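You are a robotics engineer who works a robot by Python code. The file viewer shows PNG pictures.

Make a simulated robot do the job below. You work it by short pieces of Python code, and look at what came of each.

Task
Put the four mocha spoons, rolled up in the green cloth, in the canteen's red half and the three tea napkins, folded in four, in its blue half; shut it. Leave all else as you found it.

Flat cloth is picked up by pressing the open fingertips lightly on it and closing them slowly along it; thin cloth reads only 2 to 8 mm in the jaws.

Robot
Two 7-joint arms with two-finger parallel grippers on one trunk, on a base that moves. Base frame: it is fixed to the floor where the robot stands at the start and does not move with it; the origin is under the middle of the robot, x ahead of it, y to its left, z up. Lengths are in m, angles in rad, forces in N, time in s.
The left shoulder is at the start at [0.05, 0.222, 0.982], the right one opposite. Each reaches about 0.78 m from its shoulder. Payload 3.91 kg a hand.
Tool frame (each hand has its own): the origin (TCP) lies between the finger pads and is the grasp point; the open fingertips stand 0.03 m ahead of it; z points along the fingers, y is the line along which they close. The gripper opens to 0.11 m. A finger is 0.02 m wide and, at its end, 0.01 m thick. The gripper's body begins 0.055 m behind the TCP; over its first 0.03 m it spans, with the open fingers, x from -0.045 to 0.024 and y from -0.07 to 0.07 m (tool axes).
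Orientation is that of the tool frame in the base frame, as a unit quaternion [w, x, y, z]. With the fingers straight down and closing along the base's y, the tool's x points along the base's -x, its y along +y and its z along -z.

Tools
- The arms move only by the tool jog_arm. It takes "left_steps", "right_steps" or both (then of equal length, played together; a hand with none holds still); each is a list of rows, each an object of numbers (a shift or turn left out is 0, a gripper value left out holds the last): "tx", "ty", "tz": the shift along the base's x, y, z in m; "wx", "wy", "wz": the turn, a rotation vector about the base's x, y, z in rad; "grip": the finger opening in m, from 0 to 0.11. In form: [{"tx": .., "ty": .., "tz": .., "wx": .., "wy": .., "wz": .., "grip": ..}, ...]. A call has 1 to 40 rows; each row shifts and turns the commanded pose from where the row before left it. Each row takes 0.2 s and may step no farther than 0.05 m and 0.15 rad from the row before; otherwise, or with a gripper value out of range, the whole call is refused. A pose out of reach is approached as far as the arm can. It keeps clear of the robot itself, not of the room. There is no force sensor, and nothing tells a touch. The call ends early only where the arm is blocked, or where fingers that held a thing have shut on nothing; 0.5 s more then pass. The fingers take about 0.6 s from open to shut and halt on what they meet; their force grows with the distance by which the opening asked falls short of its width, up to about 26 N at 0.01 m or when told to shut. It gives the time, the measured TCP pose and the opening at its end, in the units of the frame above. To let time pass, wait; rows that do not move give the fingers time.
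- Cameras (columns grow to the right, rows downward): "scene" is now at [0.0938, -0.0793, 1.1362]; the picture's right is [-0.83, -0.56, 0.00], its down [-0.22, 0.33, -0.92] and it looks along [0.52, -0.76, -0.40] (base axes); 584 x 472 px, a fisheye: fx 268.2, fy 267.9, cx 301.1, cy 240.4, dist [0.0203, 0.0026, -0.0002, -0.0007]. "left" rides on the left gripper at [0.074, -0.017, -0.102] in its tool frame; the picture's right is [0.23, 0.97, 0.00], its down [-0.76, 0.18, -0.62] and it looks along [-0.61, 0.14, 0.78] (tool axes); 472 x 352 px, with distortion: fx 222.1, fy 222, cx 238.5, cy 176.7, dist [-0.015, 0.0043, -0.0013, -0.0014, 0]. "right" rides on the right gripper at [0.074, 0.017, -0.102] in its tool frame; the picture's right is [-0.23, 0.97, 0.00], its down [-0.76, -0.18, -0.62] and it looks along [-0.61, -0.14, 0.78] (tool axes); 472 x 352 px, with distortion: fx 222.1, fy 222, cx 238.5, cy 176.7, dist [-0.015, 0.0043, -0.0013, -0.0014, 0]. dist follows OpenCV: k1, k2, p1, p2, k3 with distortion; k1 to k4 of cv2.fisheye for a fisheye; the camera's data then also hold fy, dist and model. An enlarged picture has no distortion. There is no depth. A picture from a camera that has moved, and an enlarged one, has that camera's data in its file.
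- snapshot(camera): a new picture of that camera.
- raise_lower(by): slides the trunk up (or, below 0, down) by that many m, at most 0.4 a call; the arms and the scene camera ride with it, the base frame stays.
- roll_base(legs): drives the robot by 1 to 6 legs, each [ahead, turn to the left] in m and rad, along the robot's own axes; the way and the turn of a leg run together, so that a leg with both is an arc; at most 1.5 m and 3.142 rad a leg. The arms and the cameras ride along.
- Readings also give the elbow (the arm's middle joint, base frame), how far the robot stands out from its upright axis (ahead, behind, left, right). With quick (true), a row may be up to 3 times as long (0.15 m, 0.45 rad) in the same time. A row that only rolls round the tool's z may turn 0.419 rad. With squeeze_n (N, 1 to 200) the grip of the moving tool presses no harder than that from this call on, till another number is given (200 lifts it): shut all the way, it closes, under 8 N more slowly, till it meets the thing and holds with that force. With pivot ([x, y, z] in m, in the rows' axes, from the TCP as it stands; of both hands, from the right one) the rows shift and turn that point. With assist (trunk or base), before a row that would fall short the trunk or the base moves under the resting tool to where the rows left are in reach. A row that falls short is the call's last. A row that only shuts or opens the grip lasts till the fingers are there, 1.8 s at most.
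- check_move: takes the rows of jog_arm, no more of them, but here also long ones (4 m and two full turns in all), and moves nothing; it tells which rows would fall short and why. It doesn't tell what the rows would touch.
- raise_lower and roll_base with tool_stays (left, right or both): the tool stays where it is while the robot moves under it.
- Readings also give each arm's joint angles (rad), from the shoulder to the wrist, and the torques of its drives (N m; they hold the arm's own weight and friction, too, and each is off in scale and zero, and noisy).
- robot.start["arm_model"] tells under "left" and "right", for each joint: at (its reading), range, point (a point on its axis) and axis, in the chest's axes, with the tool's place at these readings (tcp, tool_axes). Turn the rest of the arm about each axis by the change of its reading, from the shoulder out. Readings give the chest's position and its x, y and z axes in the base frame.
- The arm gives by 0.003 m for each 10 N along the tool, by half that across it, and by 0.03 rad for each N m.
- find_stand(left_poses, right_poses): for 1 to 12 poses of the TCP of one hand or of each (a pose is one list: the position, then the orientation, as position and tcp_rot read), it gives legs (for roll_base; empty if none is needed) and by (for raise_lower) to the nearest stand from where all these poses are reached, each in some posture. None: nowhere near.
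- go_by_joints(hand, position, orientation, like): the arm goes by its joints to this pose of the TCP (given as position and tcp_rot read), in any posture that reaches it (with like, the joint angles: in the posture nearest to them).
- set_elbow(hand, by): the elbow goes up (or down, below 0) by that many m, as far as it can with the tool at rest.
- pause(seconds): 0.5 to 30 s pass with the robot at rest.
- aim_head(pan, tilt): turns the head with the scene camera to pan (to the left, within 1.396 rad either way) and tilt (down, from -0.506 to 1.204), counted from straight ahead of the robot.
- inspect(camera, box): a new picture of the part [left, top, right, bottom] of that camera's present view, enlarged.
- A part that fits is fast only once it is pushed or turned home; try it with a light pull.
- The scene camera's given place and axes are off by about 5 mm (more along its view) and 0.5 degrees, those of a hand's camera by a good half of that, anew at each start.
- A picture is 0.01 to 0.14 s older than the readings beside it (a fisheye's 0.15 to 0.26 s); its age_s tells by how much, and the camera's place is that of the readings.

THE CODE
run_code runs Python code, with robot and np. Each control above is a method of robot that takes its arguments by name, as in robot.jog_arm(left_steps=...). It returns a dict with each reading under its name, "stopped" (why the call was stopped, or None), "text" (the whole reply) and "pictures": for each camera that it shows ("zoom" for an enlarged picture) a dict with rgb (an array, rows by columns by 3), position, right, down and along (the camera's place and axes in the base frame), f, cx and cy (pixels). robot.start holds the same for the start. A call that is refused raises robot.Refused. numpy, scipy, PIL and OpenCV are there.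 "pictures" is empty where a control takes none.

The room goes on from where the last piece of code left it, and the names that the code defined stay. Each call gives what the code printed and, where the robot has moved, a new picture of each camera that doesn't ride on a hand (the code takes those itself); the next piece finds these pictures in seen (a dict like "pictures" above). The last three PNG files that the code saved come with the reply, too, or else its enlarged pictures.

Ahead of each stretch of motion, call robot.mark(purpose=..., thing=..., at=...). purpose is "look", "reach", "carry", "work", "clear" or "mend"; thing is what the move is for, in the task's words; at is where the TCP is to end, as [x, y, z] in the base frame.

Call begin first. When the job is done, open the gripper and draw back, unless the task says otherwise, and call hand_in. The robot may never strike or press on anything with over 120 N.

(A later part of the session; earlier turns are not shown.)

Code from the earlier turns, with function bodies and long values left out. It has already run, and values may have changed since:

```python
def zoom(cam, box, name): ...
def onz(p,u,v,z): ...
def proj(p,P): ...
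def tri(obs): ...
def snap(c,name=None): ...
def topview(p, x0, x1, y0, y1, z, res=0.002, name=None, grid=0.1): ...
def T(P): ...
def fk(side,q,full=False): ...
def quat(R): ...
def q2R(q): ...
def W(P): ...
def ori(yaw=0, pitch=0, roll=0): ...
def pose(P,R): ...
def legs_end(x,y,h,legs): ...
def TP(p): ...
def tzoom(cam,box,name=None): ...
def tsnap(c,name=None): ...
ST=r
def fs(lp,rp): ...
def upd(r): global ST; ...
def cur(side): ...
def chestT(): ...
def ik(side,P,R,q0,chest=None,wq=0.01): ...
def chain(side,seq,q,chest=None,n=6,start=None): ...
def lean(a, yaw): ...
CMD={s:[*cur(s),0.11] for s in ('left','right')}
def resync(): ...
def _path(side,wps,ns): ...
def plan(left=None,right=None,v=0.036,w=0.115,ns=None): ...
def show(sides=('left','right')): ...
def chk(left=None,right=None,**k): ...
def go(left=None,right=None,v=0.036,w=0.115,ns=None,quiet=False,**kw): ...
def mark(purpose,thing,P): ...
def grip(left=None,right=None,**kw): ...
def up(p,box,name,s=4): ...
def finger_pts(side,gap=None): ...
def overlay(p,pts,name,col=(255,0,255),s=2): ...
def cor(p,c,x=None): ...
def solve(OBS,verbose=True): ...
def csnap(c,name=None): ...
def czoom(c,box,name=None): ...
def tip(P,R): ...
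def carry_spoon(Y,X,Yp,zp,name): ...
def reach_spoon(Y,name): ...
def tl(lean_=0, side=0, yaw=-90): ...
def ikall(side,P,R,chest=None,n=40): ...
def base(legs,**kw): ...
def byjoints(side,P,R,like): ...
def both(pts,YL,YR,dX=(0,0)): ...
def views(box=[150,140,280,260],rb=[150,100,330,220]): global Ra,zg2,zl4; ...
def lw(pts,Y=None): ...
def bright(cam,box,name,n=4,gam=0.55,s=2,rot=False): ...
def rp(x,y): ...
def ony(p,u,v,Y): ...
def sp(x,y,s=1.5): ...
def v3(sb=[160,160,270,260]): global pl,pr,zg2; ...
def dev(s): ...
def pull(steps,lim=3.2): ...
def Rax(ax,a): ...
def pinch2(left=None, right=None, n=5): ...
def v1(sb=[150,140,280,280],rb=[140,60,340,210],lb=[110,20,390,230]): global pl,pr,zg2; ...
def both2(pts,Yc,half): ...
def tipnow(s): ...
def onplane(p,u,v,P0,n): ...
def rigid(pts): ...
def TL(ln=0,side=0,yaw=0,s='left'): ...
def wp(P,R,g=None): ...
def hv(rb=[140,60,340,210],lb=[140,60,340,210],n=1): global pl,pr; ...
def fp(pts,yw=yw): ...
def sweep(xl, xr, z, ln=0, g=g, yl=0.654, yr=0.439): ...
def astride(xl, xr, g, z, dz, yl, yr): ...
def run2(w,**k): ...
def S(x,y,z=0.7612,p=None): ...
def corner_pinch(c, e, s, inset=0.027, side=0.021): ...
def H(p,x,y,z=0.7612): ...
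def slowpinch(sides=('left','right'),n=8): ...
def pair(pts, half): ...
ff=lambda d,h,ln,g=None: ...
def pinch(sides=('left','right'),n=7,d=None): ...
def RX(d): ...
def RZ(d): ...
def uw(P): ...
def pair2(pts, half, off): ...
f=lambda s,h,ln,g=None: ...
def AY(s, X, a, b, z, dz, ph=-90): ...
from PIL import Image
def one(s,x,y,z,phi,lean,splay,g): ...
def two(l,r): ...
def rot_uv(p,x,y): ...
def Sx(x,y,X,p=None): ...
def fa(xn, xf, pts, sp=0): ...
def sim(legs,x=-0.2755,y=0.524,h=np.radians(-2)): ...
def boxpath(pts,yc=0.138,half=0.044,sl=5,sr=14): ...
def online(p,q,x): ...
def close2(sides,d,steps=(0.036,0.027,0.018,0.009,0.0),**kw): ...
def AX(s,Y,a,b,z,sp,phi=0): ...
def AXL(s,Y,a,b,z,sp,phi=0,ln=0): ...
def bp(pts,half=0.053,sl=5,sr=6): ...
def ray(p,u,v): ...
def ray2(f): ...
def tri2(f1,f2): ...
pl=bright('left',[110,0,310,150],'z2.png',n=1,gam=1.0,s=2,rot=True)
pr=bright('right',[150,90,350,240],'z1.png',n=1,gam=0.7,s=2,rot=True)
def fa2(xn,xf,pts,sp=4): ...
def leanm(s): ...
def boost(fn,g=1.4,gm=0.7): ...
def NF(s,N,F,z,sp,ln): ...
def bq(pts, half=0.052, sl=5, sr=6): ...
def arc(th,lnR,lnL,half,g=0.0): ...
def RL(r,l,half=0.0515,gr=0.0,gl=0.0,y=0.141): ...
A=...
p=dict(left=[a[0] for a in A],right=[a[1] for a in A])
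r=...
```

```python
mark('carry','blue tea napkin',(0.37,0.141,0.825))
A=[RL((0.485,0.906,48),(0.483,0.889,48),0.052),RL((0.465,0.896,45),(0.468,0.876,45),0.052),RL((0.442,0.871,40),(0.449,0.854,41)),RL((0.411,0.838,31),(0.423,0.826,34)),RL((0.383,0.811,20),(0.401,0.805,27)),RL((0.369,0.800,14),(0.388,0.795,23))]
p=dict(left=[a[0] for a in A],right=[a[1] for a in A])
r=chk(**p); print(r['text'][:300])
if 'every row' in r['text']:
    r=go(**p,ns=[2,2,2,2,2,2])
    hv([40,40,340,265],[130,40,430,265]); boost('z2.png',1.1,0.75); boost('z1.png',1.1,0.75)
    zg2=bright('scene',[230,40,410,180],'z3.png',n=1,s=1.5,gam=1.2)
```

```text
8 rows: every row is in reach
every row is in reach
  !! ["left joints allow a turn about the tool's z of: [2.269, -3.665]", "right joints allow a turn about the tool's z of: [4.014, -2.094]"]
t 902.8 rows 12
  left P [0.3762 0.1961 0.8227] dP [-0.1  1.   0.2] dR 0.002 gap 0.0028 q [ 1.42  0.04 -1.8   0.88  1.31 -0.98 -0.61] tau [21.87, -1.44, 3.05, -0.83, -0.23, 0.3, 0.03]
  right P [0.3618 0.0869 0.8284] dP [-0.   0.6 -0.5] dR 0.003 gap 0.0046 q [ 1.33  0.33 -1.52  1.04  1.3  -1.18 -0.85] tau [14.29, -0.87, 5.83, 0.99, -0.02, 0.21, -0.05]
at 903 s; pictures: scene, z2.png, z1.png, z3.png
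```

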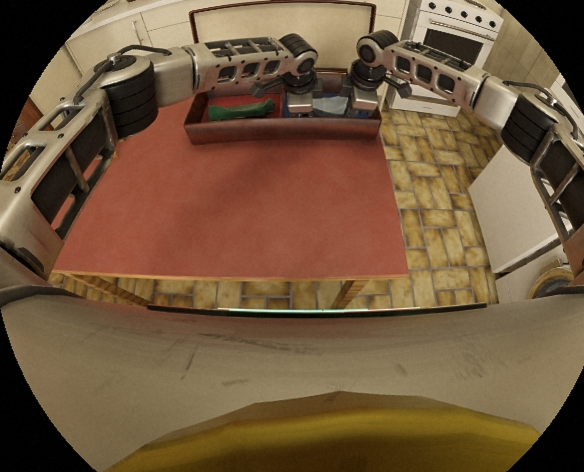

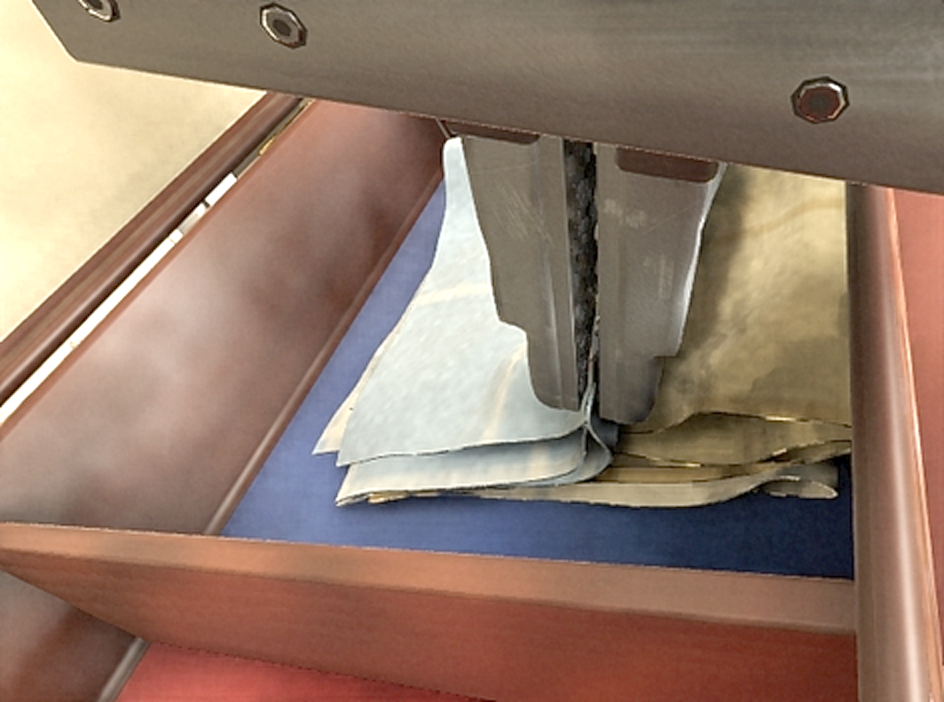

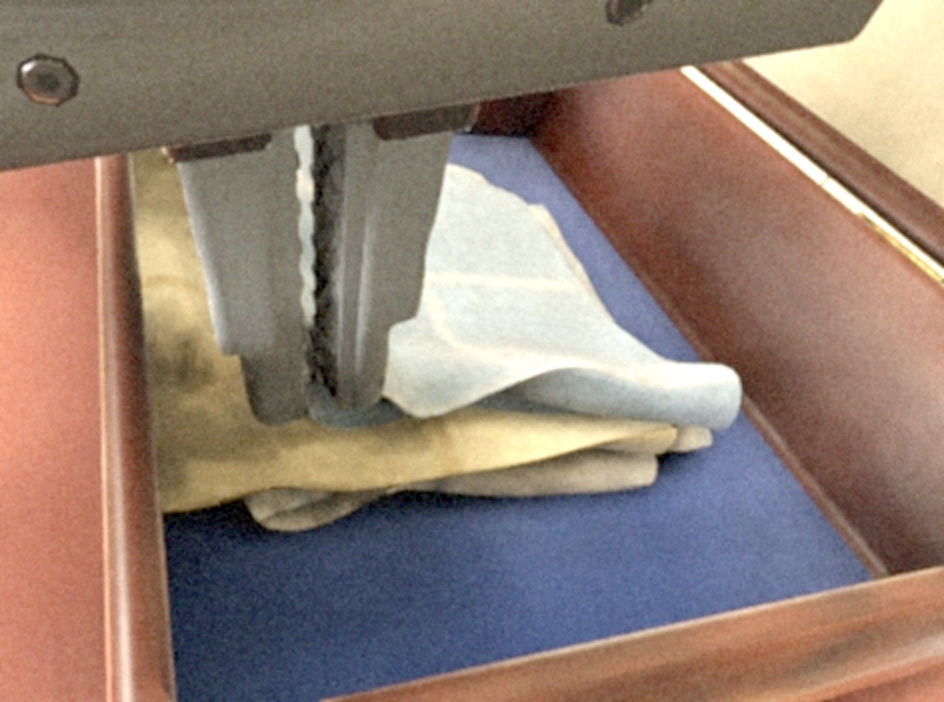

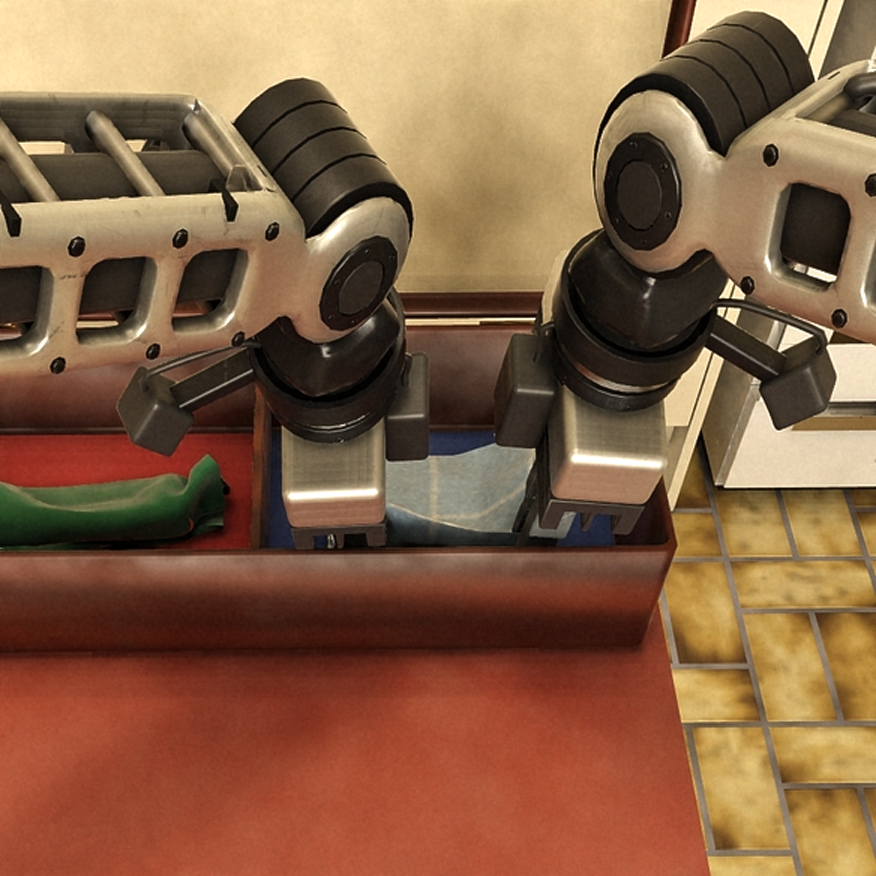

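```python
mark('clear','blue tea napkin',(0.355,0.141,0.90))
A=[RL((0.368,0.799,13),(0.385,0.7925,21)),RL((0.368,0.799,12),(0.379,0.793,18),gr=0.013,gl=0.022),RL((0.368,0.800,12),(0.378,0.795,18),gr=0.013,gl=0.022),RL((0.366,0.811,12),(0.374,0.807,18),gr=0.013,gl=0.022),RL((0.363,0.829,13),(0.367,0.826,18),gr=0.013,gl=0.022),RL((0.360,0.875,17),(0.360,0.875,19),0.056,gr=0.013,gl=0.022)]
p=dict(left=[a[0] for a in A],right=[a[1] for a in A])
r=chk(**p); print(r['text'][:300])
if 'every row' in r['text']:
    r=go(**p,ns=[1,2,1,1,1,2])
    hv([40,40,340,265],[130,40,430,265]); boost('z2.png',1.1,0.75); boost('z1.png',1.1,0.75)
    zg2=bright('scene',[230,40,410,180],'z3.png',n=1,s=1.5,gam=1.2)
```

```text
7 rows: every row is in reach
every row is in reach
  !! ["left joints allow a turn about the tool's z of: [2.443, -3.665]", "right joints allow a turn about the tool's z of: [3.84, -2.269]"]
t 905.5 rows 8
  left P [0.3501 0.2004 0.9035] dP [-0.1  0.8  0.2] dR 0.002 gap 0.022 q [ 1.59  0.14 -1.75  1.1   1.43 -1.16 -0.56] tau [21.59, -0.85, 3.97, -1.3, -0.18, 0.25, -0.07]
  right P [0.352  0.083  0.9032] dP [ 0.8  1.1 -0.3] dR 0.007 gap 0.0133 q [ 1.45  0.43 -1.51  1.25  1.31 -1.27 -0.74] tau [14.02, -0.48, 6.44, 0.67, -0.11, 0.28, -0.05]
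at 905 s; pictures: scene, z2.png, z1.png, z3.png
```

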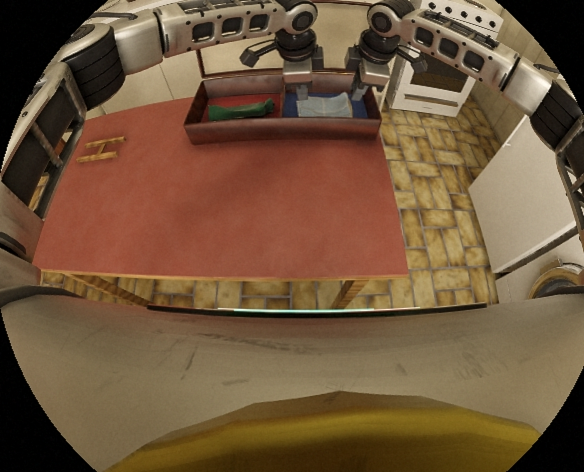

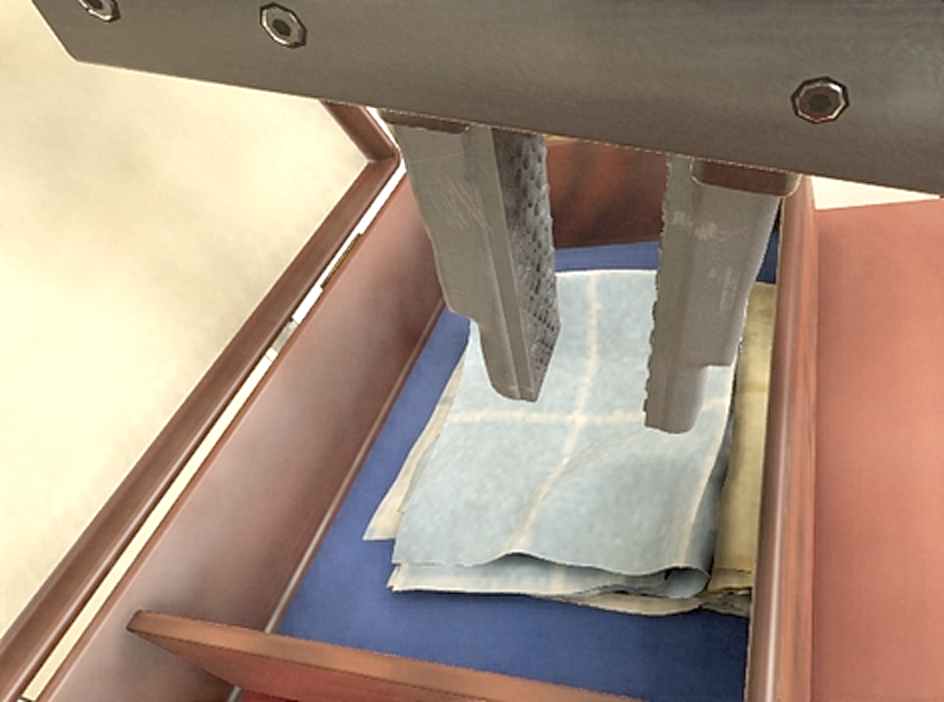

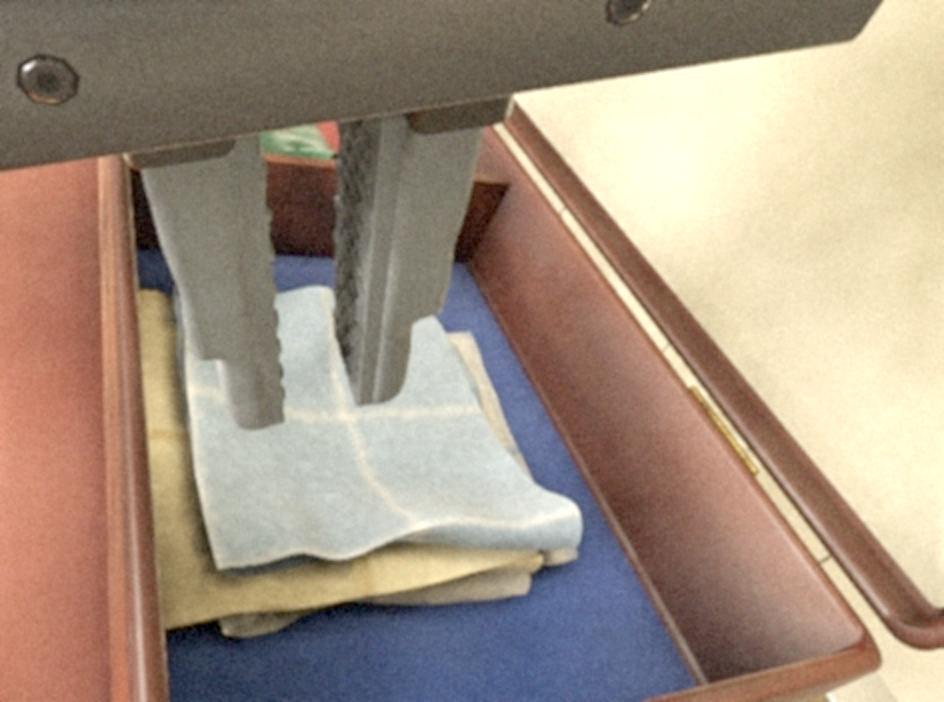

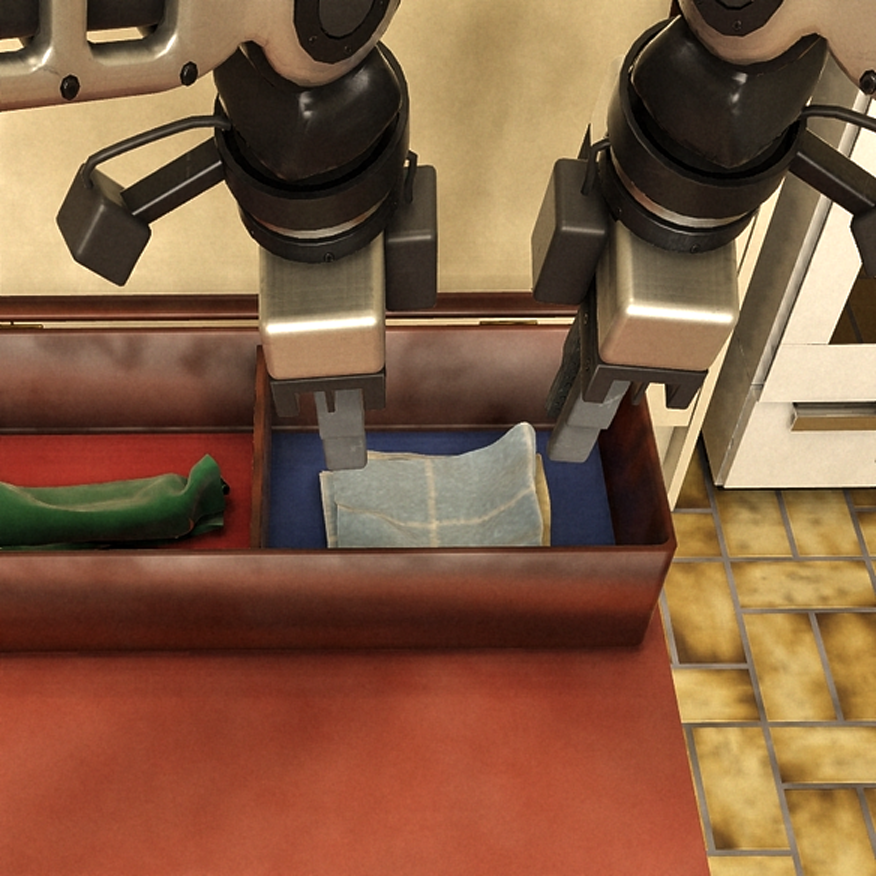

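```python
print('far R',tri2(lambda z:S(527,423,z),lambda z:H(pr,578,510,z)))
print('near R',H(pr,218,568,0.795),'near L',H(pl,712,570,0.79),'far L',H(pl,392,563,0.785),H(pl,388,587,0.781))
print('centre',tri2(lambda z:S(434,524,z),lambda z:H(pl,580,418,z)),tri2(lambda z:H(pr,347,414,z),lambda z:H(pl,580,418,z)))
hv([110,70,290,205],[185,60,325,165]); boost('z2.png',1.05,0.75); boost('z1.png',1.05,0.8)
zg3=bright('scene',[190,60,390,150],'z3.png',n=1,s=1.5,gam=1.2)
```

```text
far R (array([0.4767, 0.0846, 0.799 ]), 0.0036)
near R [0.3532 0.0819 0.795 ] near L [0.3523 0.2014 0.79  ] far L [0.465  0.2088 0.785 ] [0.4656 0.2155 0.781 ]
centre (array([0.4148, 0.1422, 0.7755]), 0.0015) (array([0.4144, 0.1431, 0.7783]), 0.0008)
at 905 s; pictures: z2.png, z1.png, z3.png
```

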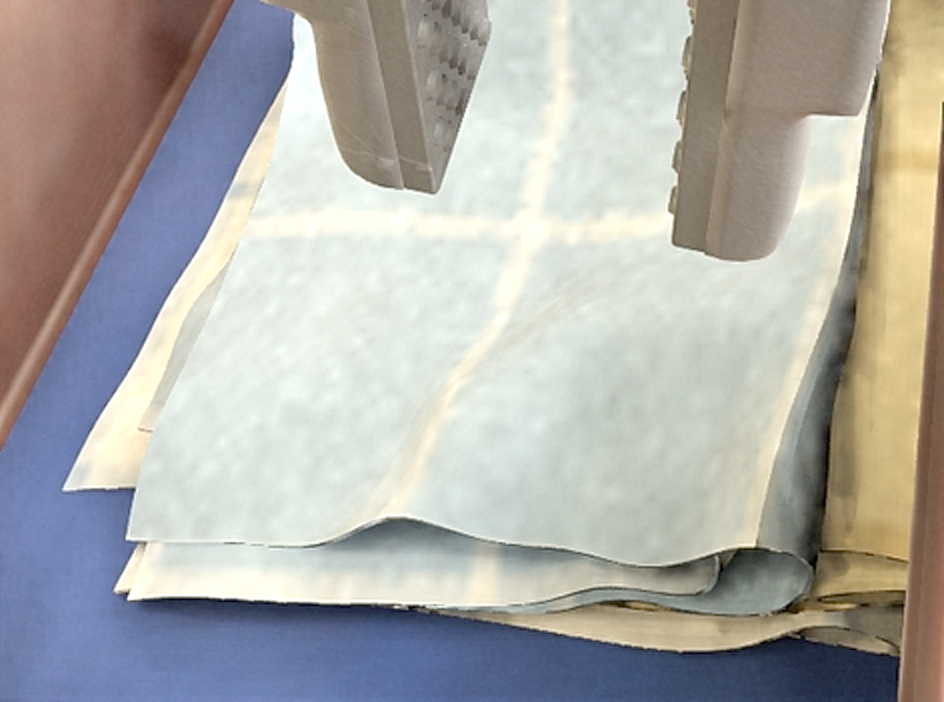

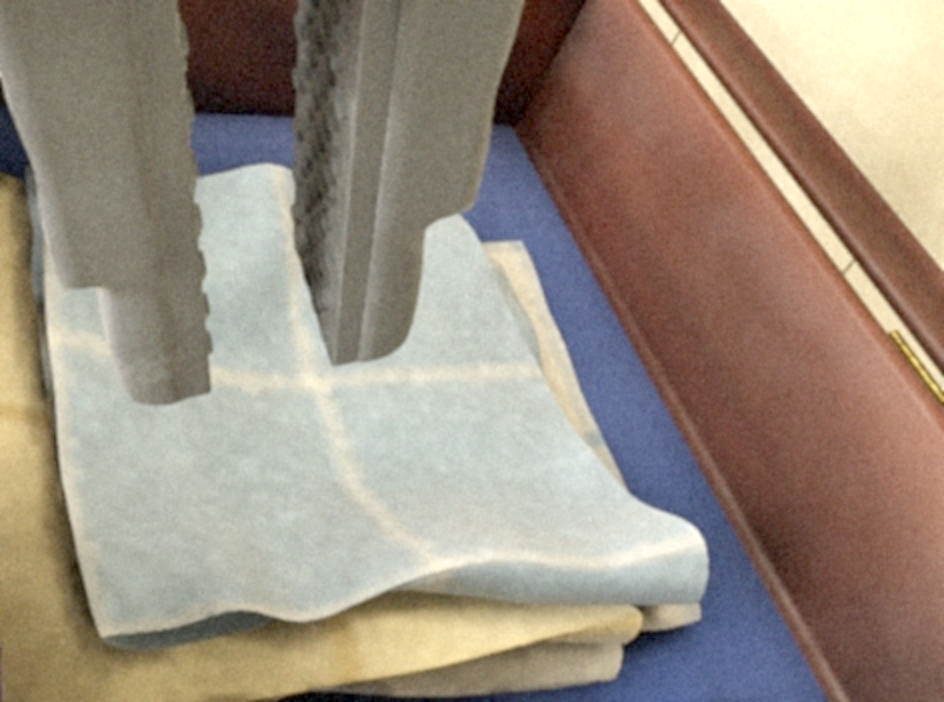

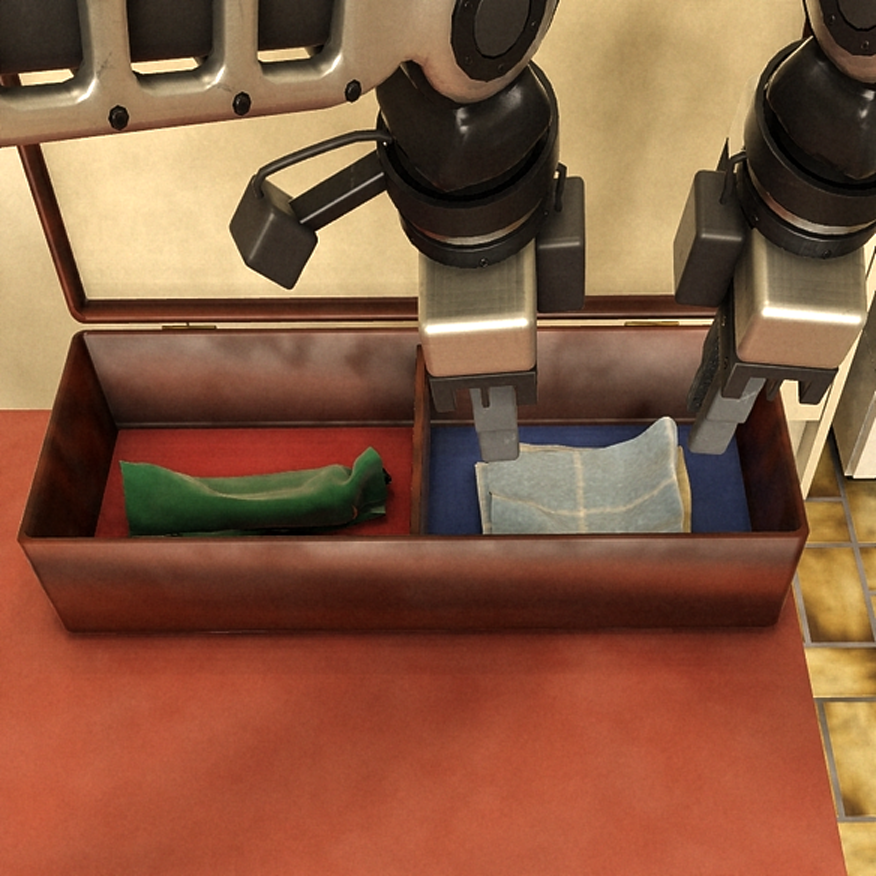

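```python
def lidp(x,y,z,lam,g,back=0.0):
    l=np.radians(lam); zz=np.array([np.sin(l),0,-np.cos(l)]); xx=np.array([np.cos(l),0,np.sin(l)]); yy=np.cross(zz,xx)
    return (np.array([x,y,z])-(0.03-back)*zz,np.column_stack([xx,yy,zz]),g)
for lam in (55,65,72,80,90):
    L=[lidp(0.42,0.24,1.0,50,0.07),lidp(0.50,0.25,1.07,lam,0.08),lidp(0.572,0.25,1.04,lam,0.08)]
    r=chk(left=L); print(lam,r['text'][:420].replace('\n',' | '))
print(ST['chest position'],ST['stands out'],ST['trunk travel left (down, up)'],ST['robot x, y, heading'])
zg3=bright('scene',[200,0,380,60],'z3.png',n=1,s=1.5,gam=1.2)
```

```text
21 rows: left hand would fall short: row 20, 21 (row 20: the arm is stretched; short by 0.008 m and 0.0 rad; no clear posture reaches the last pose from here; it does with the base 0.1 m ahead and 0.0 to the left; with assist the robot looks for a place from which the rows are in reach)
55 left hand would fall short: row 20, 21 (row 20: the arm is stretched; short by 0.008 m and 0.0 rad; no clear posture reaches the last pose from here; it does with the base 0.1 m ahead and 0.0 to the left; with assist the robot looks for a place from which the rows are in reach)
21 rows: every row is in reach
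65 every row is in reach
22 rows: every row is in reach
72 every row is in reach
23 rows: every row is in reach
80 every row is in reach
25 rows: every row is in reach
90 every row is in reach
[0.8071, 0.1697, 1.123] [0.63, 0.29, 0.31, 0.39] [-0.364, 0.118] [0.8087, 0.1676, -1.983]
at 905 s; pictures: scene, z3.png
```

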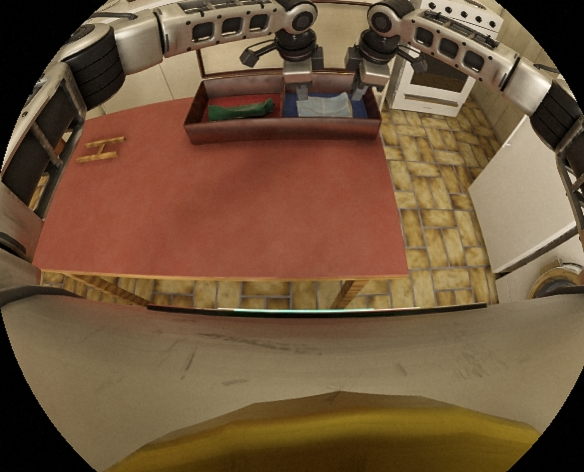

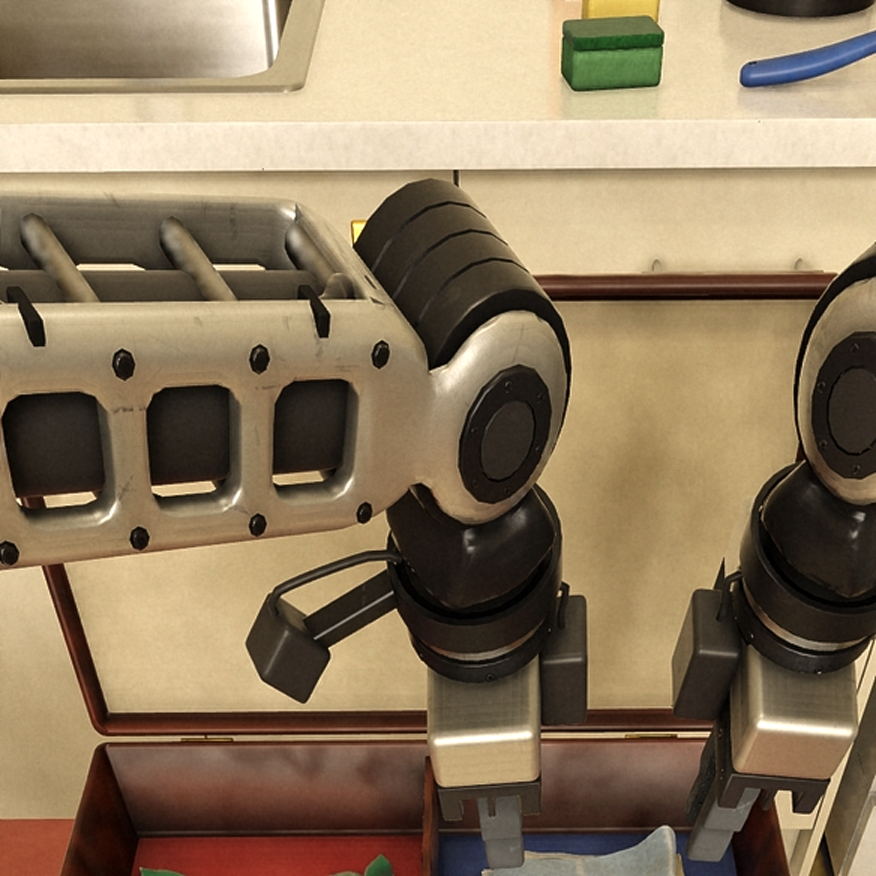

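```python
from scipy.spatial.transform import Rotation as _R, Slerp as _Sl
def mixp(a,b,f,P=None,g=None):
    Rm=_Sl([0,1],_R.from_matrix([a[1],b[1]]))(f).as_matrix()
    return (a[0]+(b[0]-a[0])*f if P is None else np.array(P),Rm,a[2]+(b[2]-a[2])*f if g is None else g)
a0=tuple(CMD['left']); a1=lidp(0.495,0.25,1.055,74,0.08)
L=[mixp(a0,a1,0.22,P=(0.362,0.225,0.955)),a1]
R=[one('right',0.315,0.025,0.915,0,15,4,0.035),one('right',0.12,-0.05,0.93,0,5,0,0.08)]
mark('reach','canteen lid',(0.53,0.25,1.045))
r=chk(left=L,right=R); print(r['text'][:300])
if 'every row' in r['text']:
    r=go(left=L,right=R)
    pL=robot.snapshot(camera='left')['pictures']['left']
    hv([40,40,340,265],[100,40,380,250]); 
    zg2=bright('scene',[200,0,380,60],'z3.png',n=1,s=1.5,gam=1.2)
    Image.fromarray(pL['rgb'][::-1,::-1]).resize((944,704),Image.LANCZOS).save('z1.png')
```

```text
17 rows: every row is in reach
every row is in reach
  !! ["left joints allow a turn about the tool's z of: [1.92, -5.76]", "right joints allow a turn about the tool's z of: [3.491, -2.443]"]
t 909.4 rows 17
  left P [0.4655 0.251  1.0639] dP [-0.6  1.   0.6] dR 0.005 gap 0.0801 q [ 1.92  0.16 -2.2   1.24  0.59 -0.82 -1.31] tau [22.86, 0.96, 3.01, -3.11, -0.85, -0.32, 0.07]
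  right P [ 0.1171 -0.0493  0.959 ] dP [-0.3  0.7 -0.9] dR 0.004 gap 0.0798 q [ 1.55  1.16 -1.45  2.22  1.55 -1.61 -0.52] tau [8.12, -0.4, 5.77, -0.19, -0.04, 0.01, -0.05]
at 909 s; pictures: scene, z2.png, z3.png, z1.png
```

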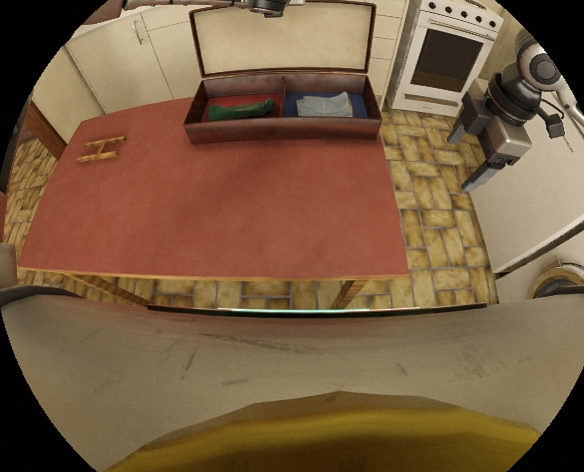

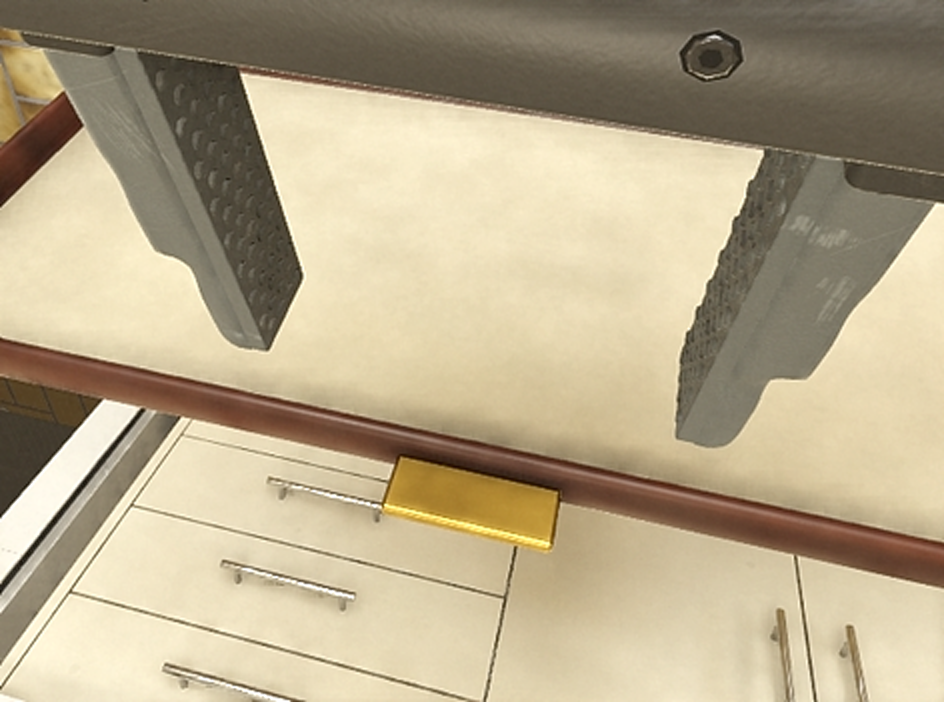

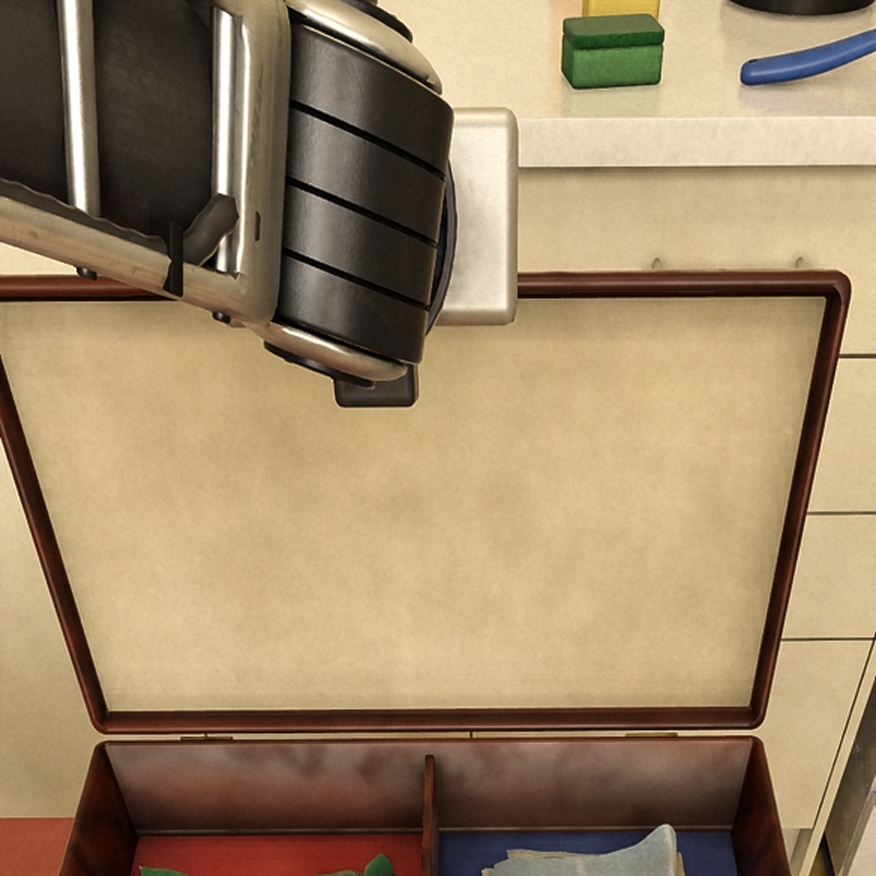

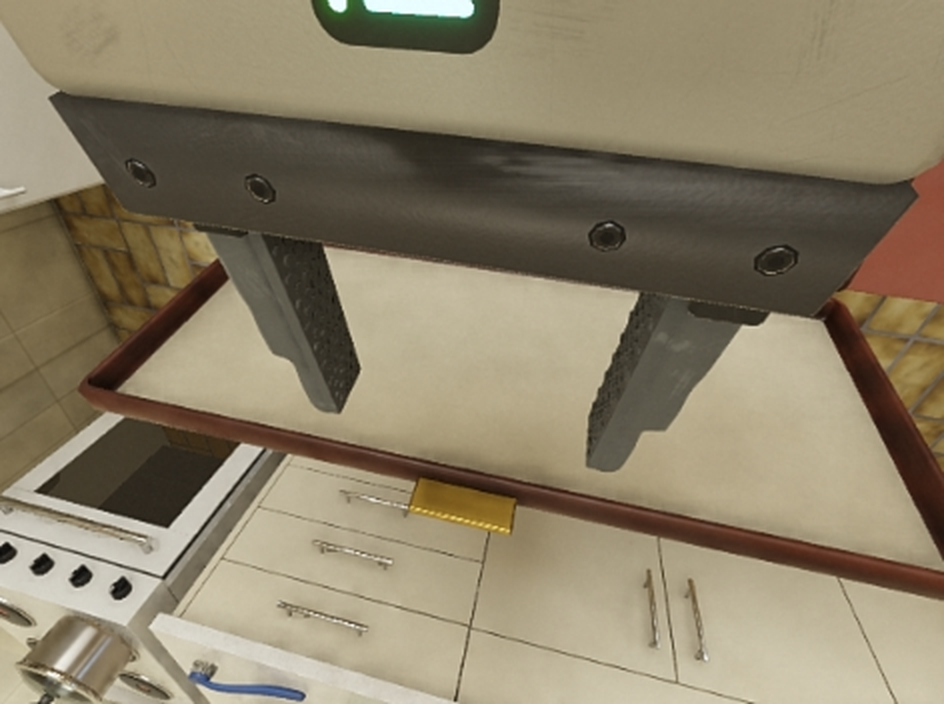

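```python
def ray_of(f,z0,z1):
    a=f(z0);b=f(z1);d=b-a;return a,d/np.linalg.norm(d)
def X2(r1,r2):
    (a,u),(b,v)=r1,r2
    t=np.linalg.lstsq(np.column_stack([u,-v]),b-a,rcond=None)[0]
    p,q=a+t[0]*u,b+t[1]*v
    return (p+q)/2,np.linalg.norm(p-q)
_z=zg2; zg2=zg3
rs=ray_of(lambda z:S(352,220,z),1.0,1.1); zg2=_z
pl_t=pl
print('tab top +Y',X2(rs,ray_of(lambda z:H(pl_t,553,548,z),1.0,1.1)))
for nm,px in [('top+Y',(553,546)),('top-Y',(383,510)),('root+Y',(560,490)),('root-Y',(400,456)),('edge in',(480,440)),('edge out',(570,508))]:
    a,u=ray_of(lambda z:H(pl_t,*px,z),1.0,1.1)
    print(nm,[np.round(a+u*(X-a[0])/u[0],4) for X in (0.555,0.565,0.575)])
hv([40,40,340,265],[372,110,472,185]); pl_c=pl
zg4=bright('scene',[340,0,390,90],'z3.png',n=1,s=1.5,gam=1.2)
```

```text
tab top +Y (array([0.5767, 0.2736, 1.0413]), np.float64(0.0008016360950499675))
top+Y [array([0.555 , 0.2725, 1.055 ]), array([0.565 , 0.2728, 1.0484]), array([0.575 , 0.2731, 1.0419])]
top-Y [array([0.555 , 0.2291, 1.0561]), array([0.565 , 0.2267, 1.0497]), array([0.575 , 0.2244, 1.0432])]
root+Y [array([0.555 , 0.2721, 1.0384]), array([0.565 , 0.2723, 1.0308]), array([0.575 , 0.2726, 1.0233])]
root-Y [array([0.555 , 0.2281, 1.039 ]), array([0.565 , 0.2257, 1.0315]), array([0.575 , 0.2233, 1.024 ])]
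edge in [array([0.555 , 0.248 , 1.0279]), array([0.565 , 0.2468, 1.0197]), array([0.575 , 0.2456, 1.0115])]
edge out [array([0.555 , 0.2753, 1.0431]), array([0.565 , 0.2758, 1.0359]), array([0.575 , 0.2762, 1.0286])]
at 909 s; pictures: z1.png, z2.png, z3.png
```

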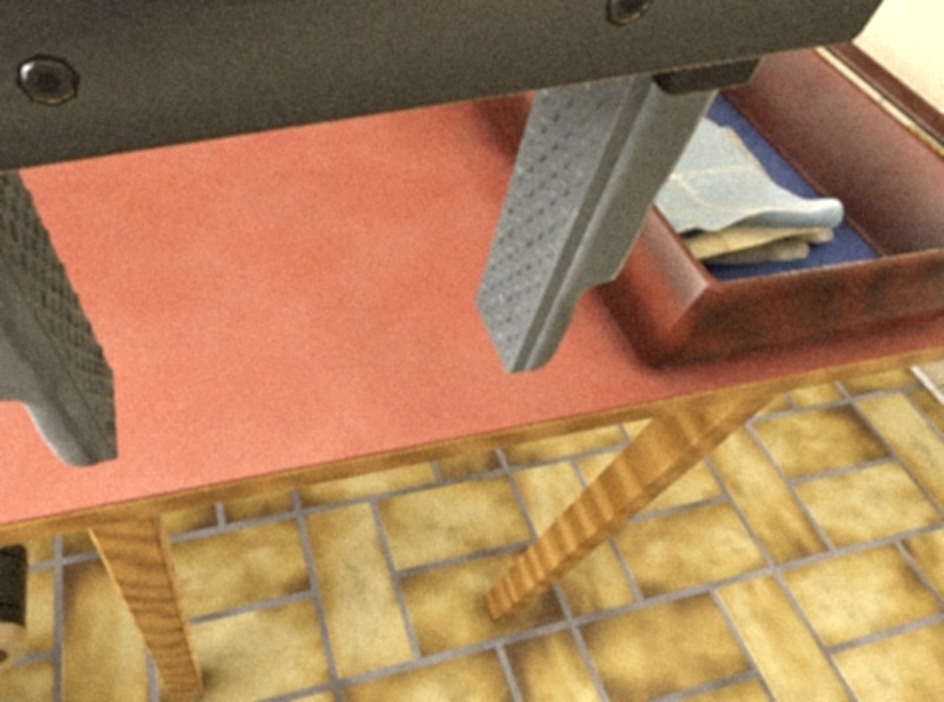

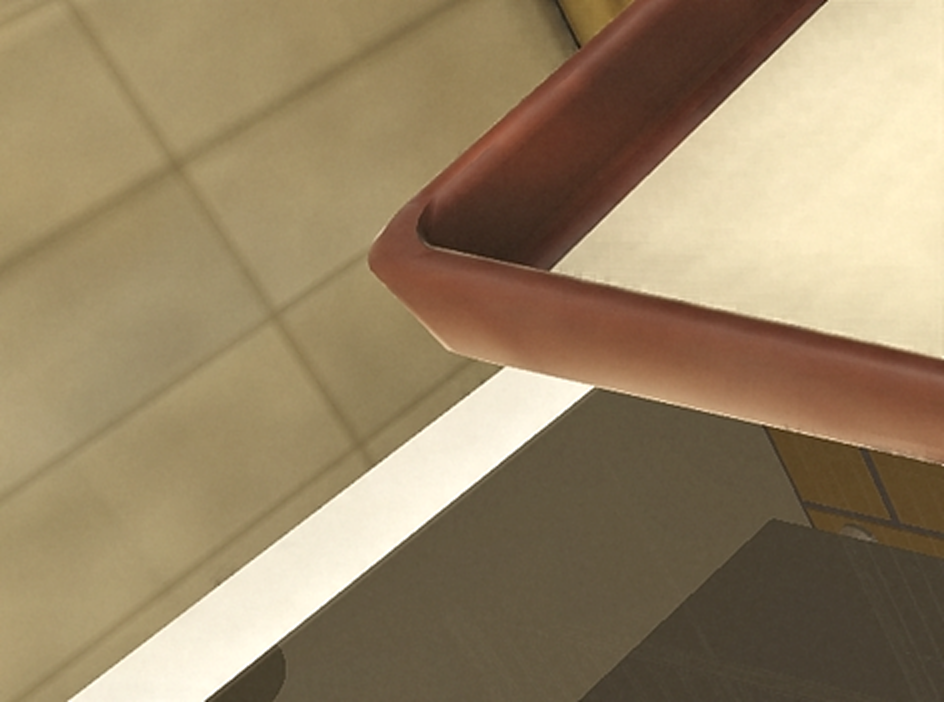

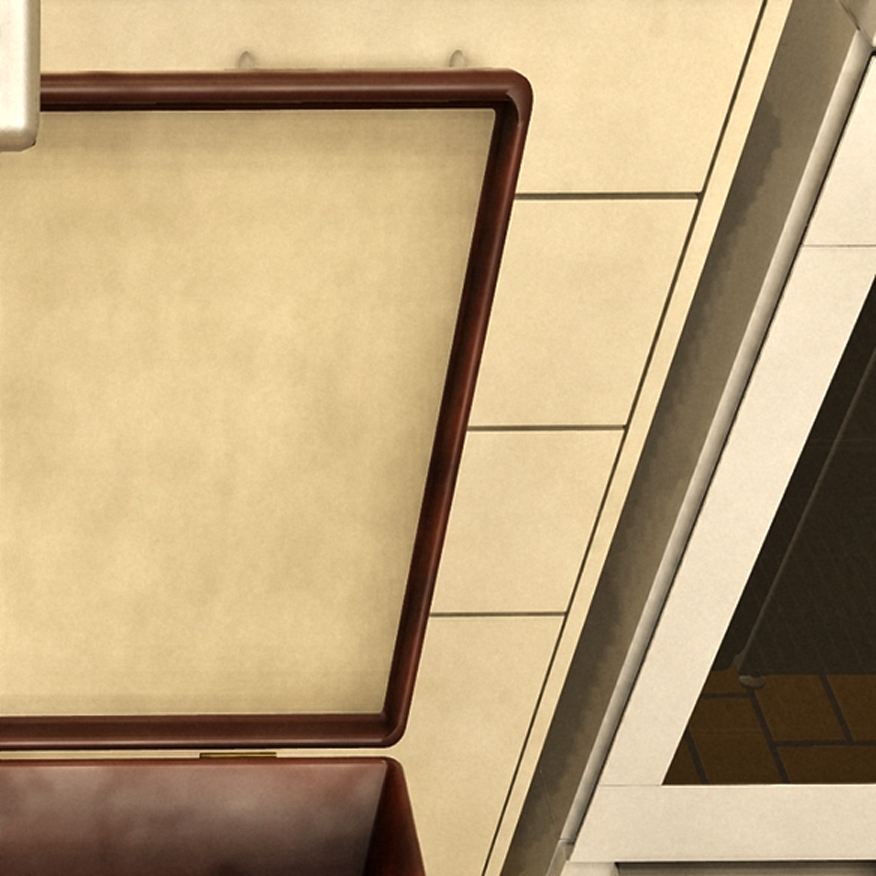

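```python
_z=zg2; zg2=zg4
print('lid corner inner',X2(ray_of(lambda z:S(515,97,z),1.0,1.1),ray_of(lambda z:H(pl_c,424,240,z),1.0,1.1)))
print('lid corner outer',X2(ray_of(lambda z:S(529,78,z),1.0,1.1),ray_of(lambda z:H(pl_c,372,262,z),1.0,1.1)))
rh=[ray_of(lambda z:S(*p,z),0.8,0.9) for p in ((200,756),(276,755),(394,760))]
for z in (0.828,0.832,0.836): print(z,S(200,756,z),S(276,755,z),S(394,760,z))
zg2=_z
hv([0,170,120,260],[190,60,290,135]); boost('z1.png',1.05,0.85)
zg5=bright('scene',[270,70,390,150],'z3.png',n=1,s=1.5,gam=1.2)
```

```text
lid corner inner (array([0.5643, 0.0258, 1.0205]), np.float64(0.0001791124355951589))
lid corner outer (array([0.5654, 0.0221, 1.0245]), np.float64(0.00021689542979210982))
0.828 [0.5252 0.1138 0.828 ] [0.5257 0.0783 0.828 ] [0.5214 0.0237 0.828 ]
0.832 [0.5184 0.1147 0.832 ] [0.5188 0.0795 0.832 ] [0.5146 0.0255 0.832 ]
0.836 [0.5115 0.1156 0.836 ] [0.5119 0.0808 0.836 ] [0.5078 0.0274 0.836 ]
at 909 s; pictures: z2.png, z1.png, z3.png
```

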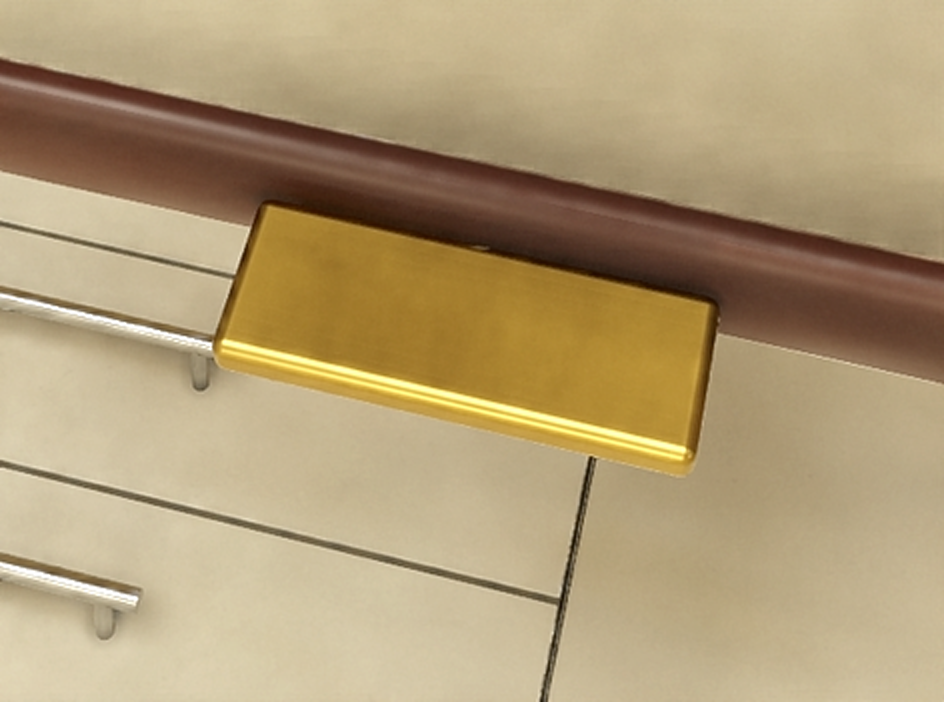

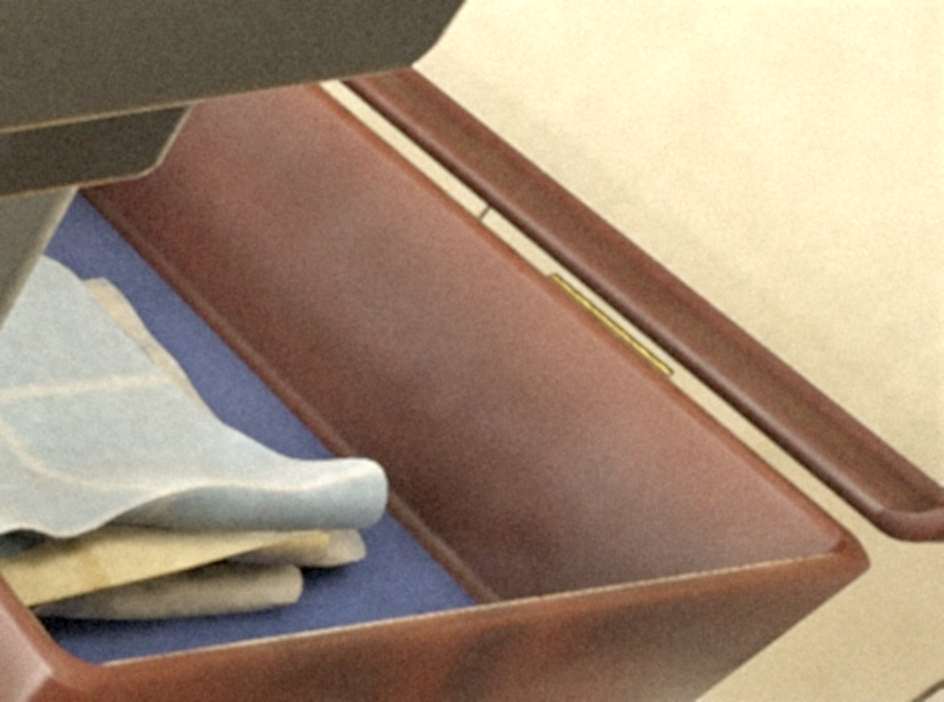

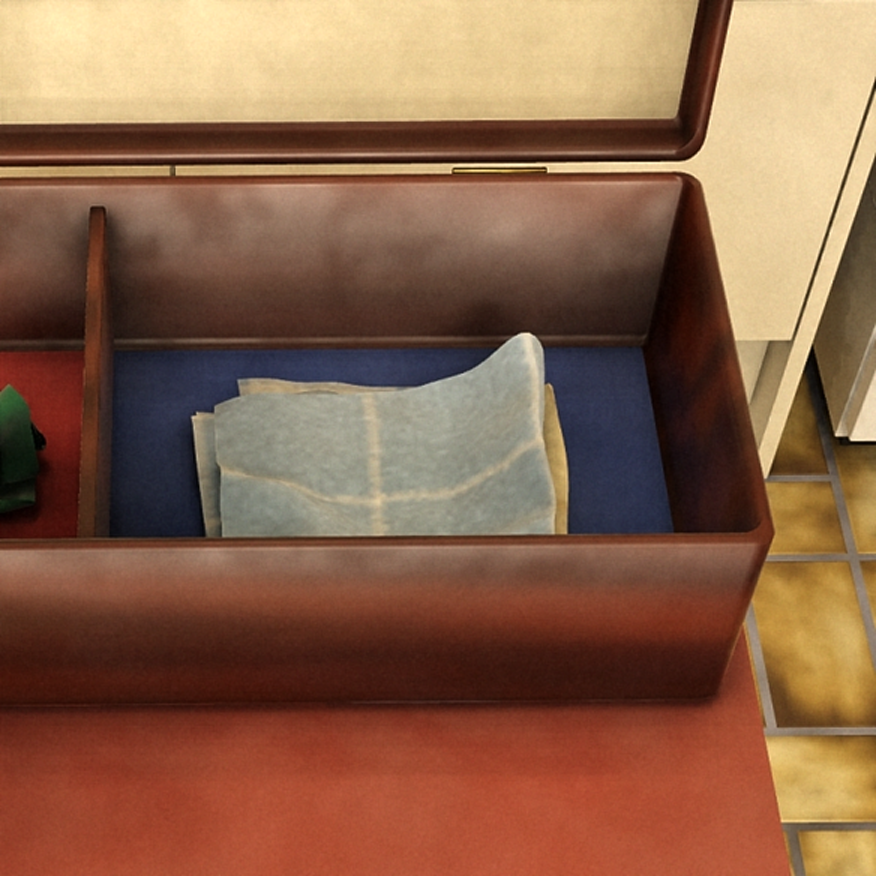

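```python
_z=zg2; zg2=zg5
def TT(s,r): return X2(ray_of(lambda z:S(*s,z),0.8,0.9),ray_of(lambda z:H(pr,*r,z),0.8,0.9))
print('hinge +Y',TT((453,171),(549,277)),'hinge -Y',TT((546,170),(669,376)))
print('box back corner',TT((693,178),(858,552)),'front corner',TT((768,536),(60,672)))
print('lid low corner',TT((690,155),(885,527)))
zg2=_z
for nm,px in [('top+Y',(690,466)),('top-Y',(216,357)),('root+Y',(717,303)),('root-Y',(265,204))]:
    a,u=ray_of(lambda z:H(pl,*px,z),1.0,1.1)
    print(nm,[np.round(a+u*(X-a[0])/u[0],4) for X in (0.570,0.575,0.58)])
```

```text
hinge +Y (array([0.5249, 0.1137, 0.8301]), np.float64(0.002844216682823259)) hinge -Y (array([0.5257, 0.0783, 0.8299]), np.float64(0.003063624736943378))
box back corner (array([0.5186, 0.0236, 0.831 ]), np.float64(0.003330453503009562)) front corner (array([0.3265, 0.0224, 0.8315]), np.float64(0.0020088497548747726))
lid low corner (array([0.523 , 0.0256, 0.8361]), np.float64(0.002410644685604827))
top+Y [array([0.57  , 0.2722, 1.0461]), array([0.575 , 0.2723, 1.0429]), array([0.58  , 0.2725, 1.0397])]
top-Y [array([0.57  , 0.2251, 1.0465]), array([0.575 , 0.2239, 1.0433]), array([0.58  , 0.2227, 1.0401])]
root+Y [array([0.57  , 0.2723, 1.0273]), array([0.575 , 0.2725, 1.0235]), array([0.58  , 0.2726, 1.0198])]
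root-Y [array([0.57  , 0.2241, 1.0277]), array([0.575 , 0.2229, 1.0239]), array([0.58  , 0.2217, 1.0202])]
at 909 s; pictures: none, as the robot has not moved
```

```python
HX,HZ,RR,TH0,YT=0.524,0.831,0.2125,105.0,0.2480
def sw(th,g,lam=74,r=None):
    r=RR if r is None else r
    t=np.radians(th)
    return lidp(HX-r*np.cos(t),YT,HZ+r*np.sin(t),lam,g,back=0.0075)
g0=sw(TH0,0.066)
L=[(g0[0]-0.04*g0[1][:,2]+np.array([0,0,0.002]),g0[1],0.068),g0]
r=chk(left=L+[sw(t,0.038) for t in (95,80,65,50,35,20,10,3)]); print(r['text'][:400])
if 'every row' in r['text']:
    mark('reach','canteen lid',g0[0])
    r=go(left=L,ns=[2,3])
    hv([0,170,120,260],[150,80,330,215])
```

```text
19 rows: every row is in reach
every row is in reach
  !! ["left joints allow a turn about the tool's z of: [0.0, 0.0]"]
t 912.1 rows 5
  left P [0.5547 0.2497 1.0426] dP [-2.7  1.7  0.1] dR 0.005 gap 0.0651 q [ 1.51 -0.26 -1.26  0.04  0.34 -0.39 -2.18] tau [22.57, -0.92, 0.0, 0.86, -0.29, 0.18, 0.02]
at 912 s; pictures: scene, z1.png, z2.png
```

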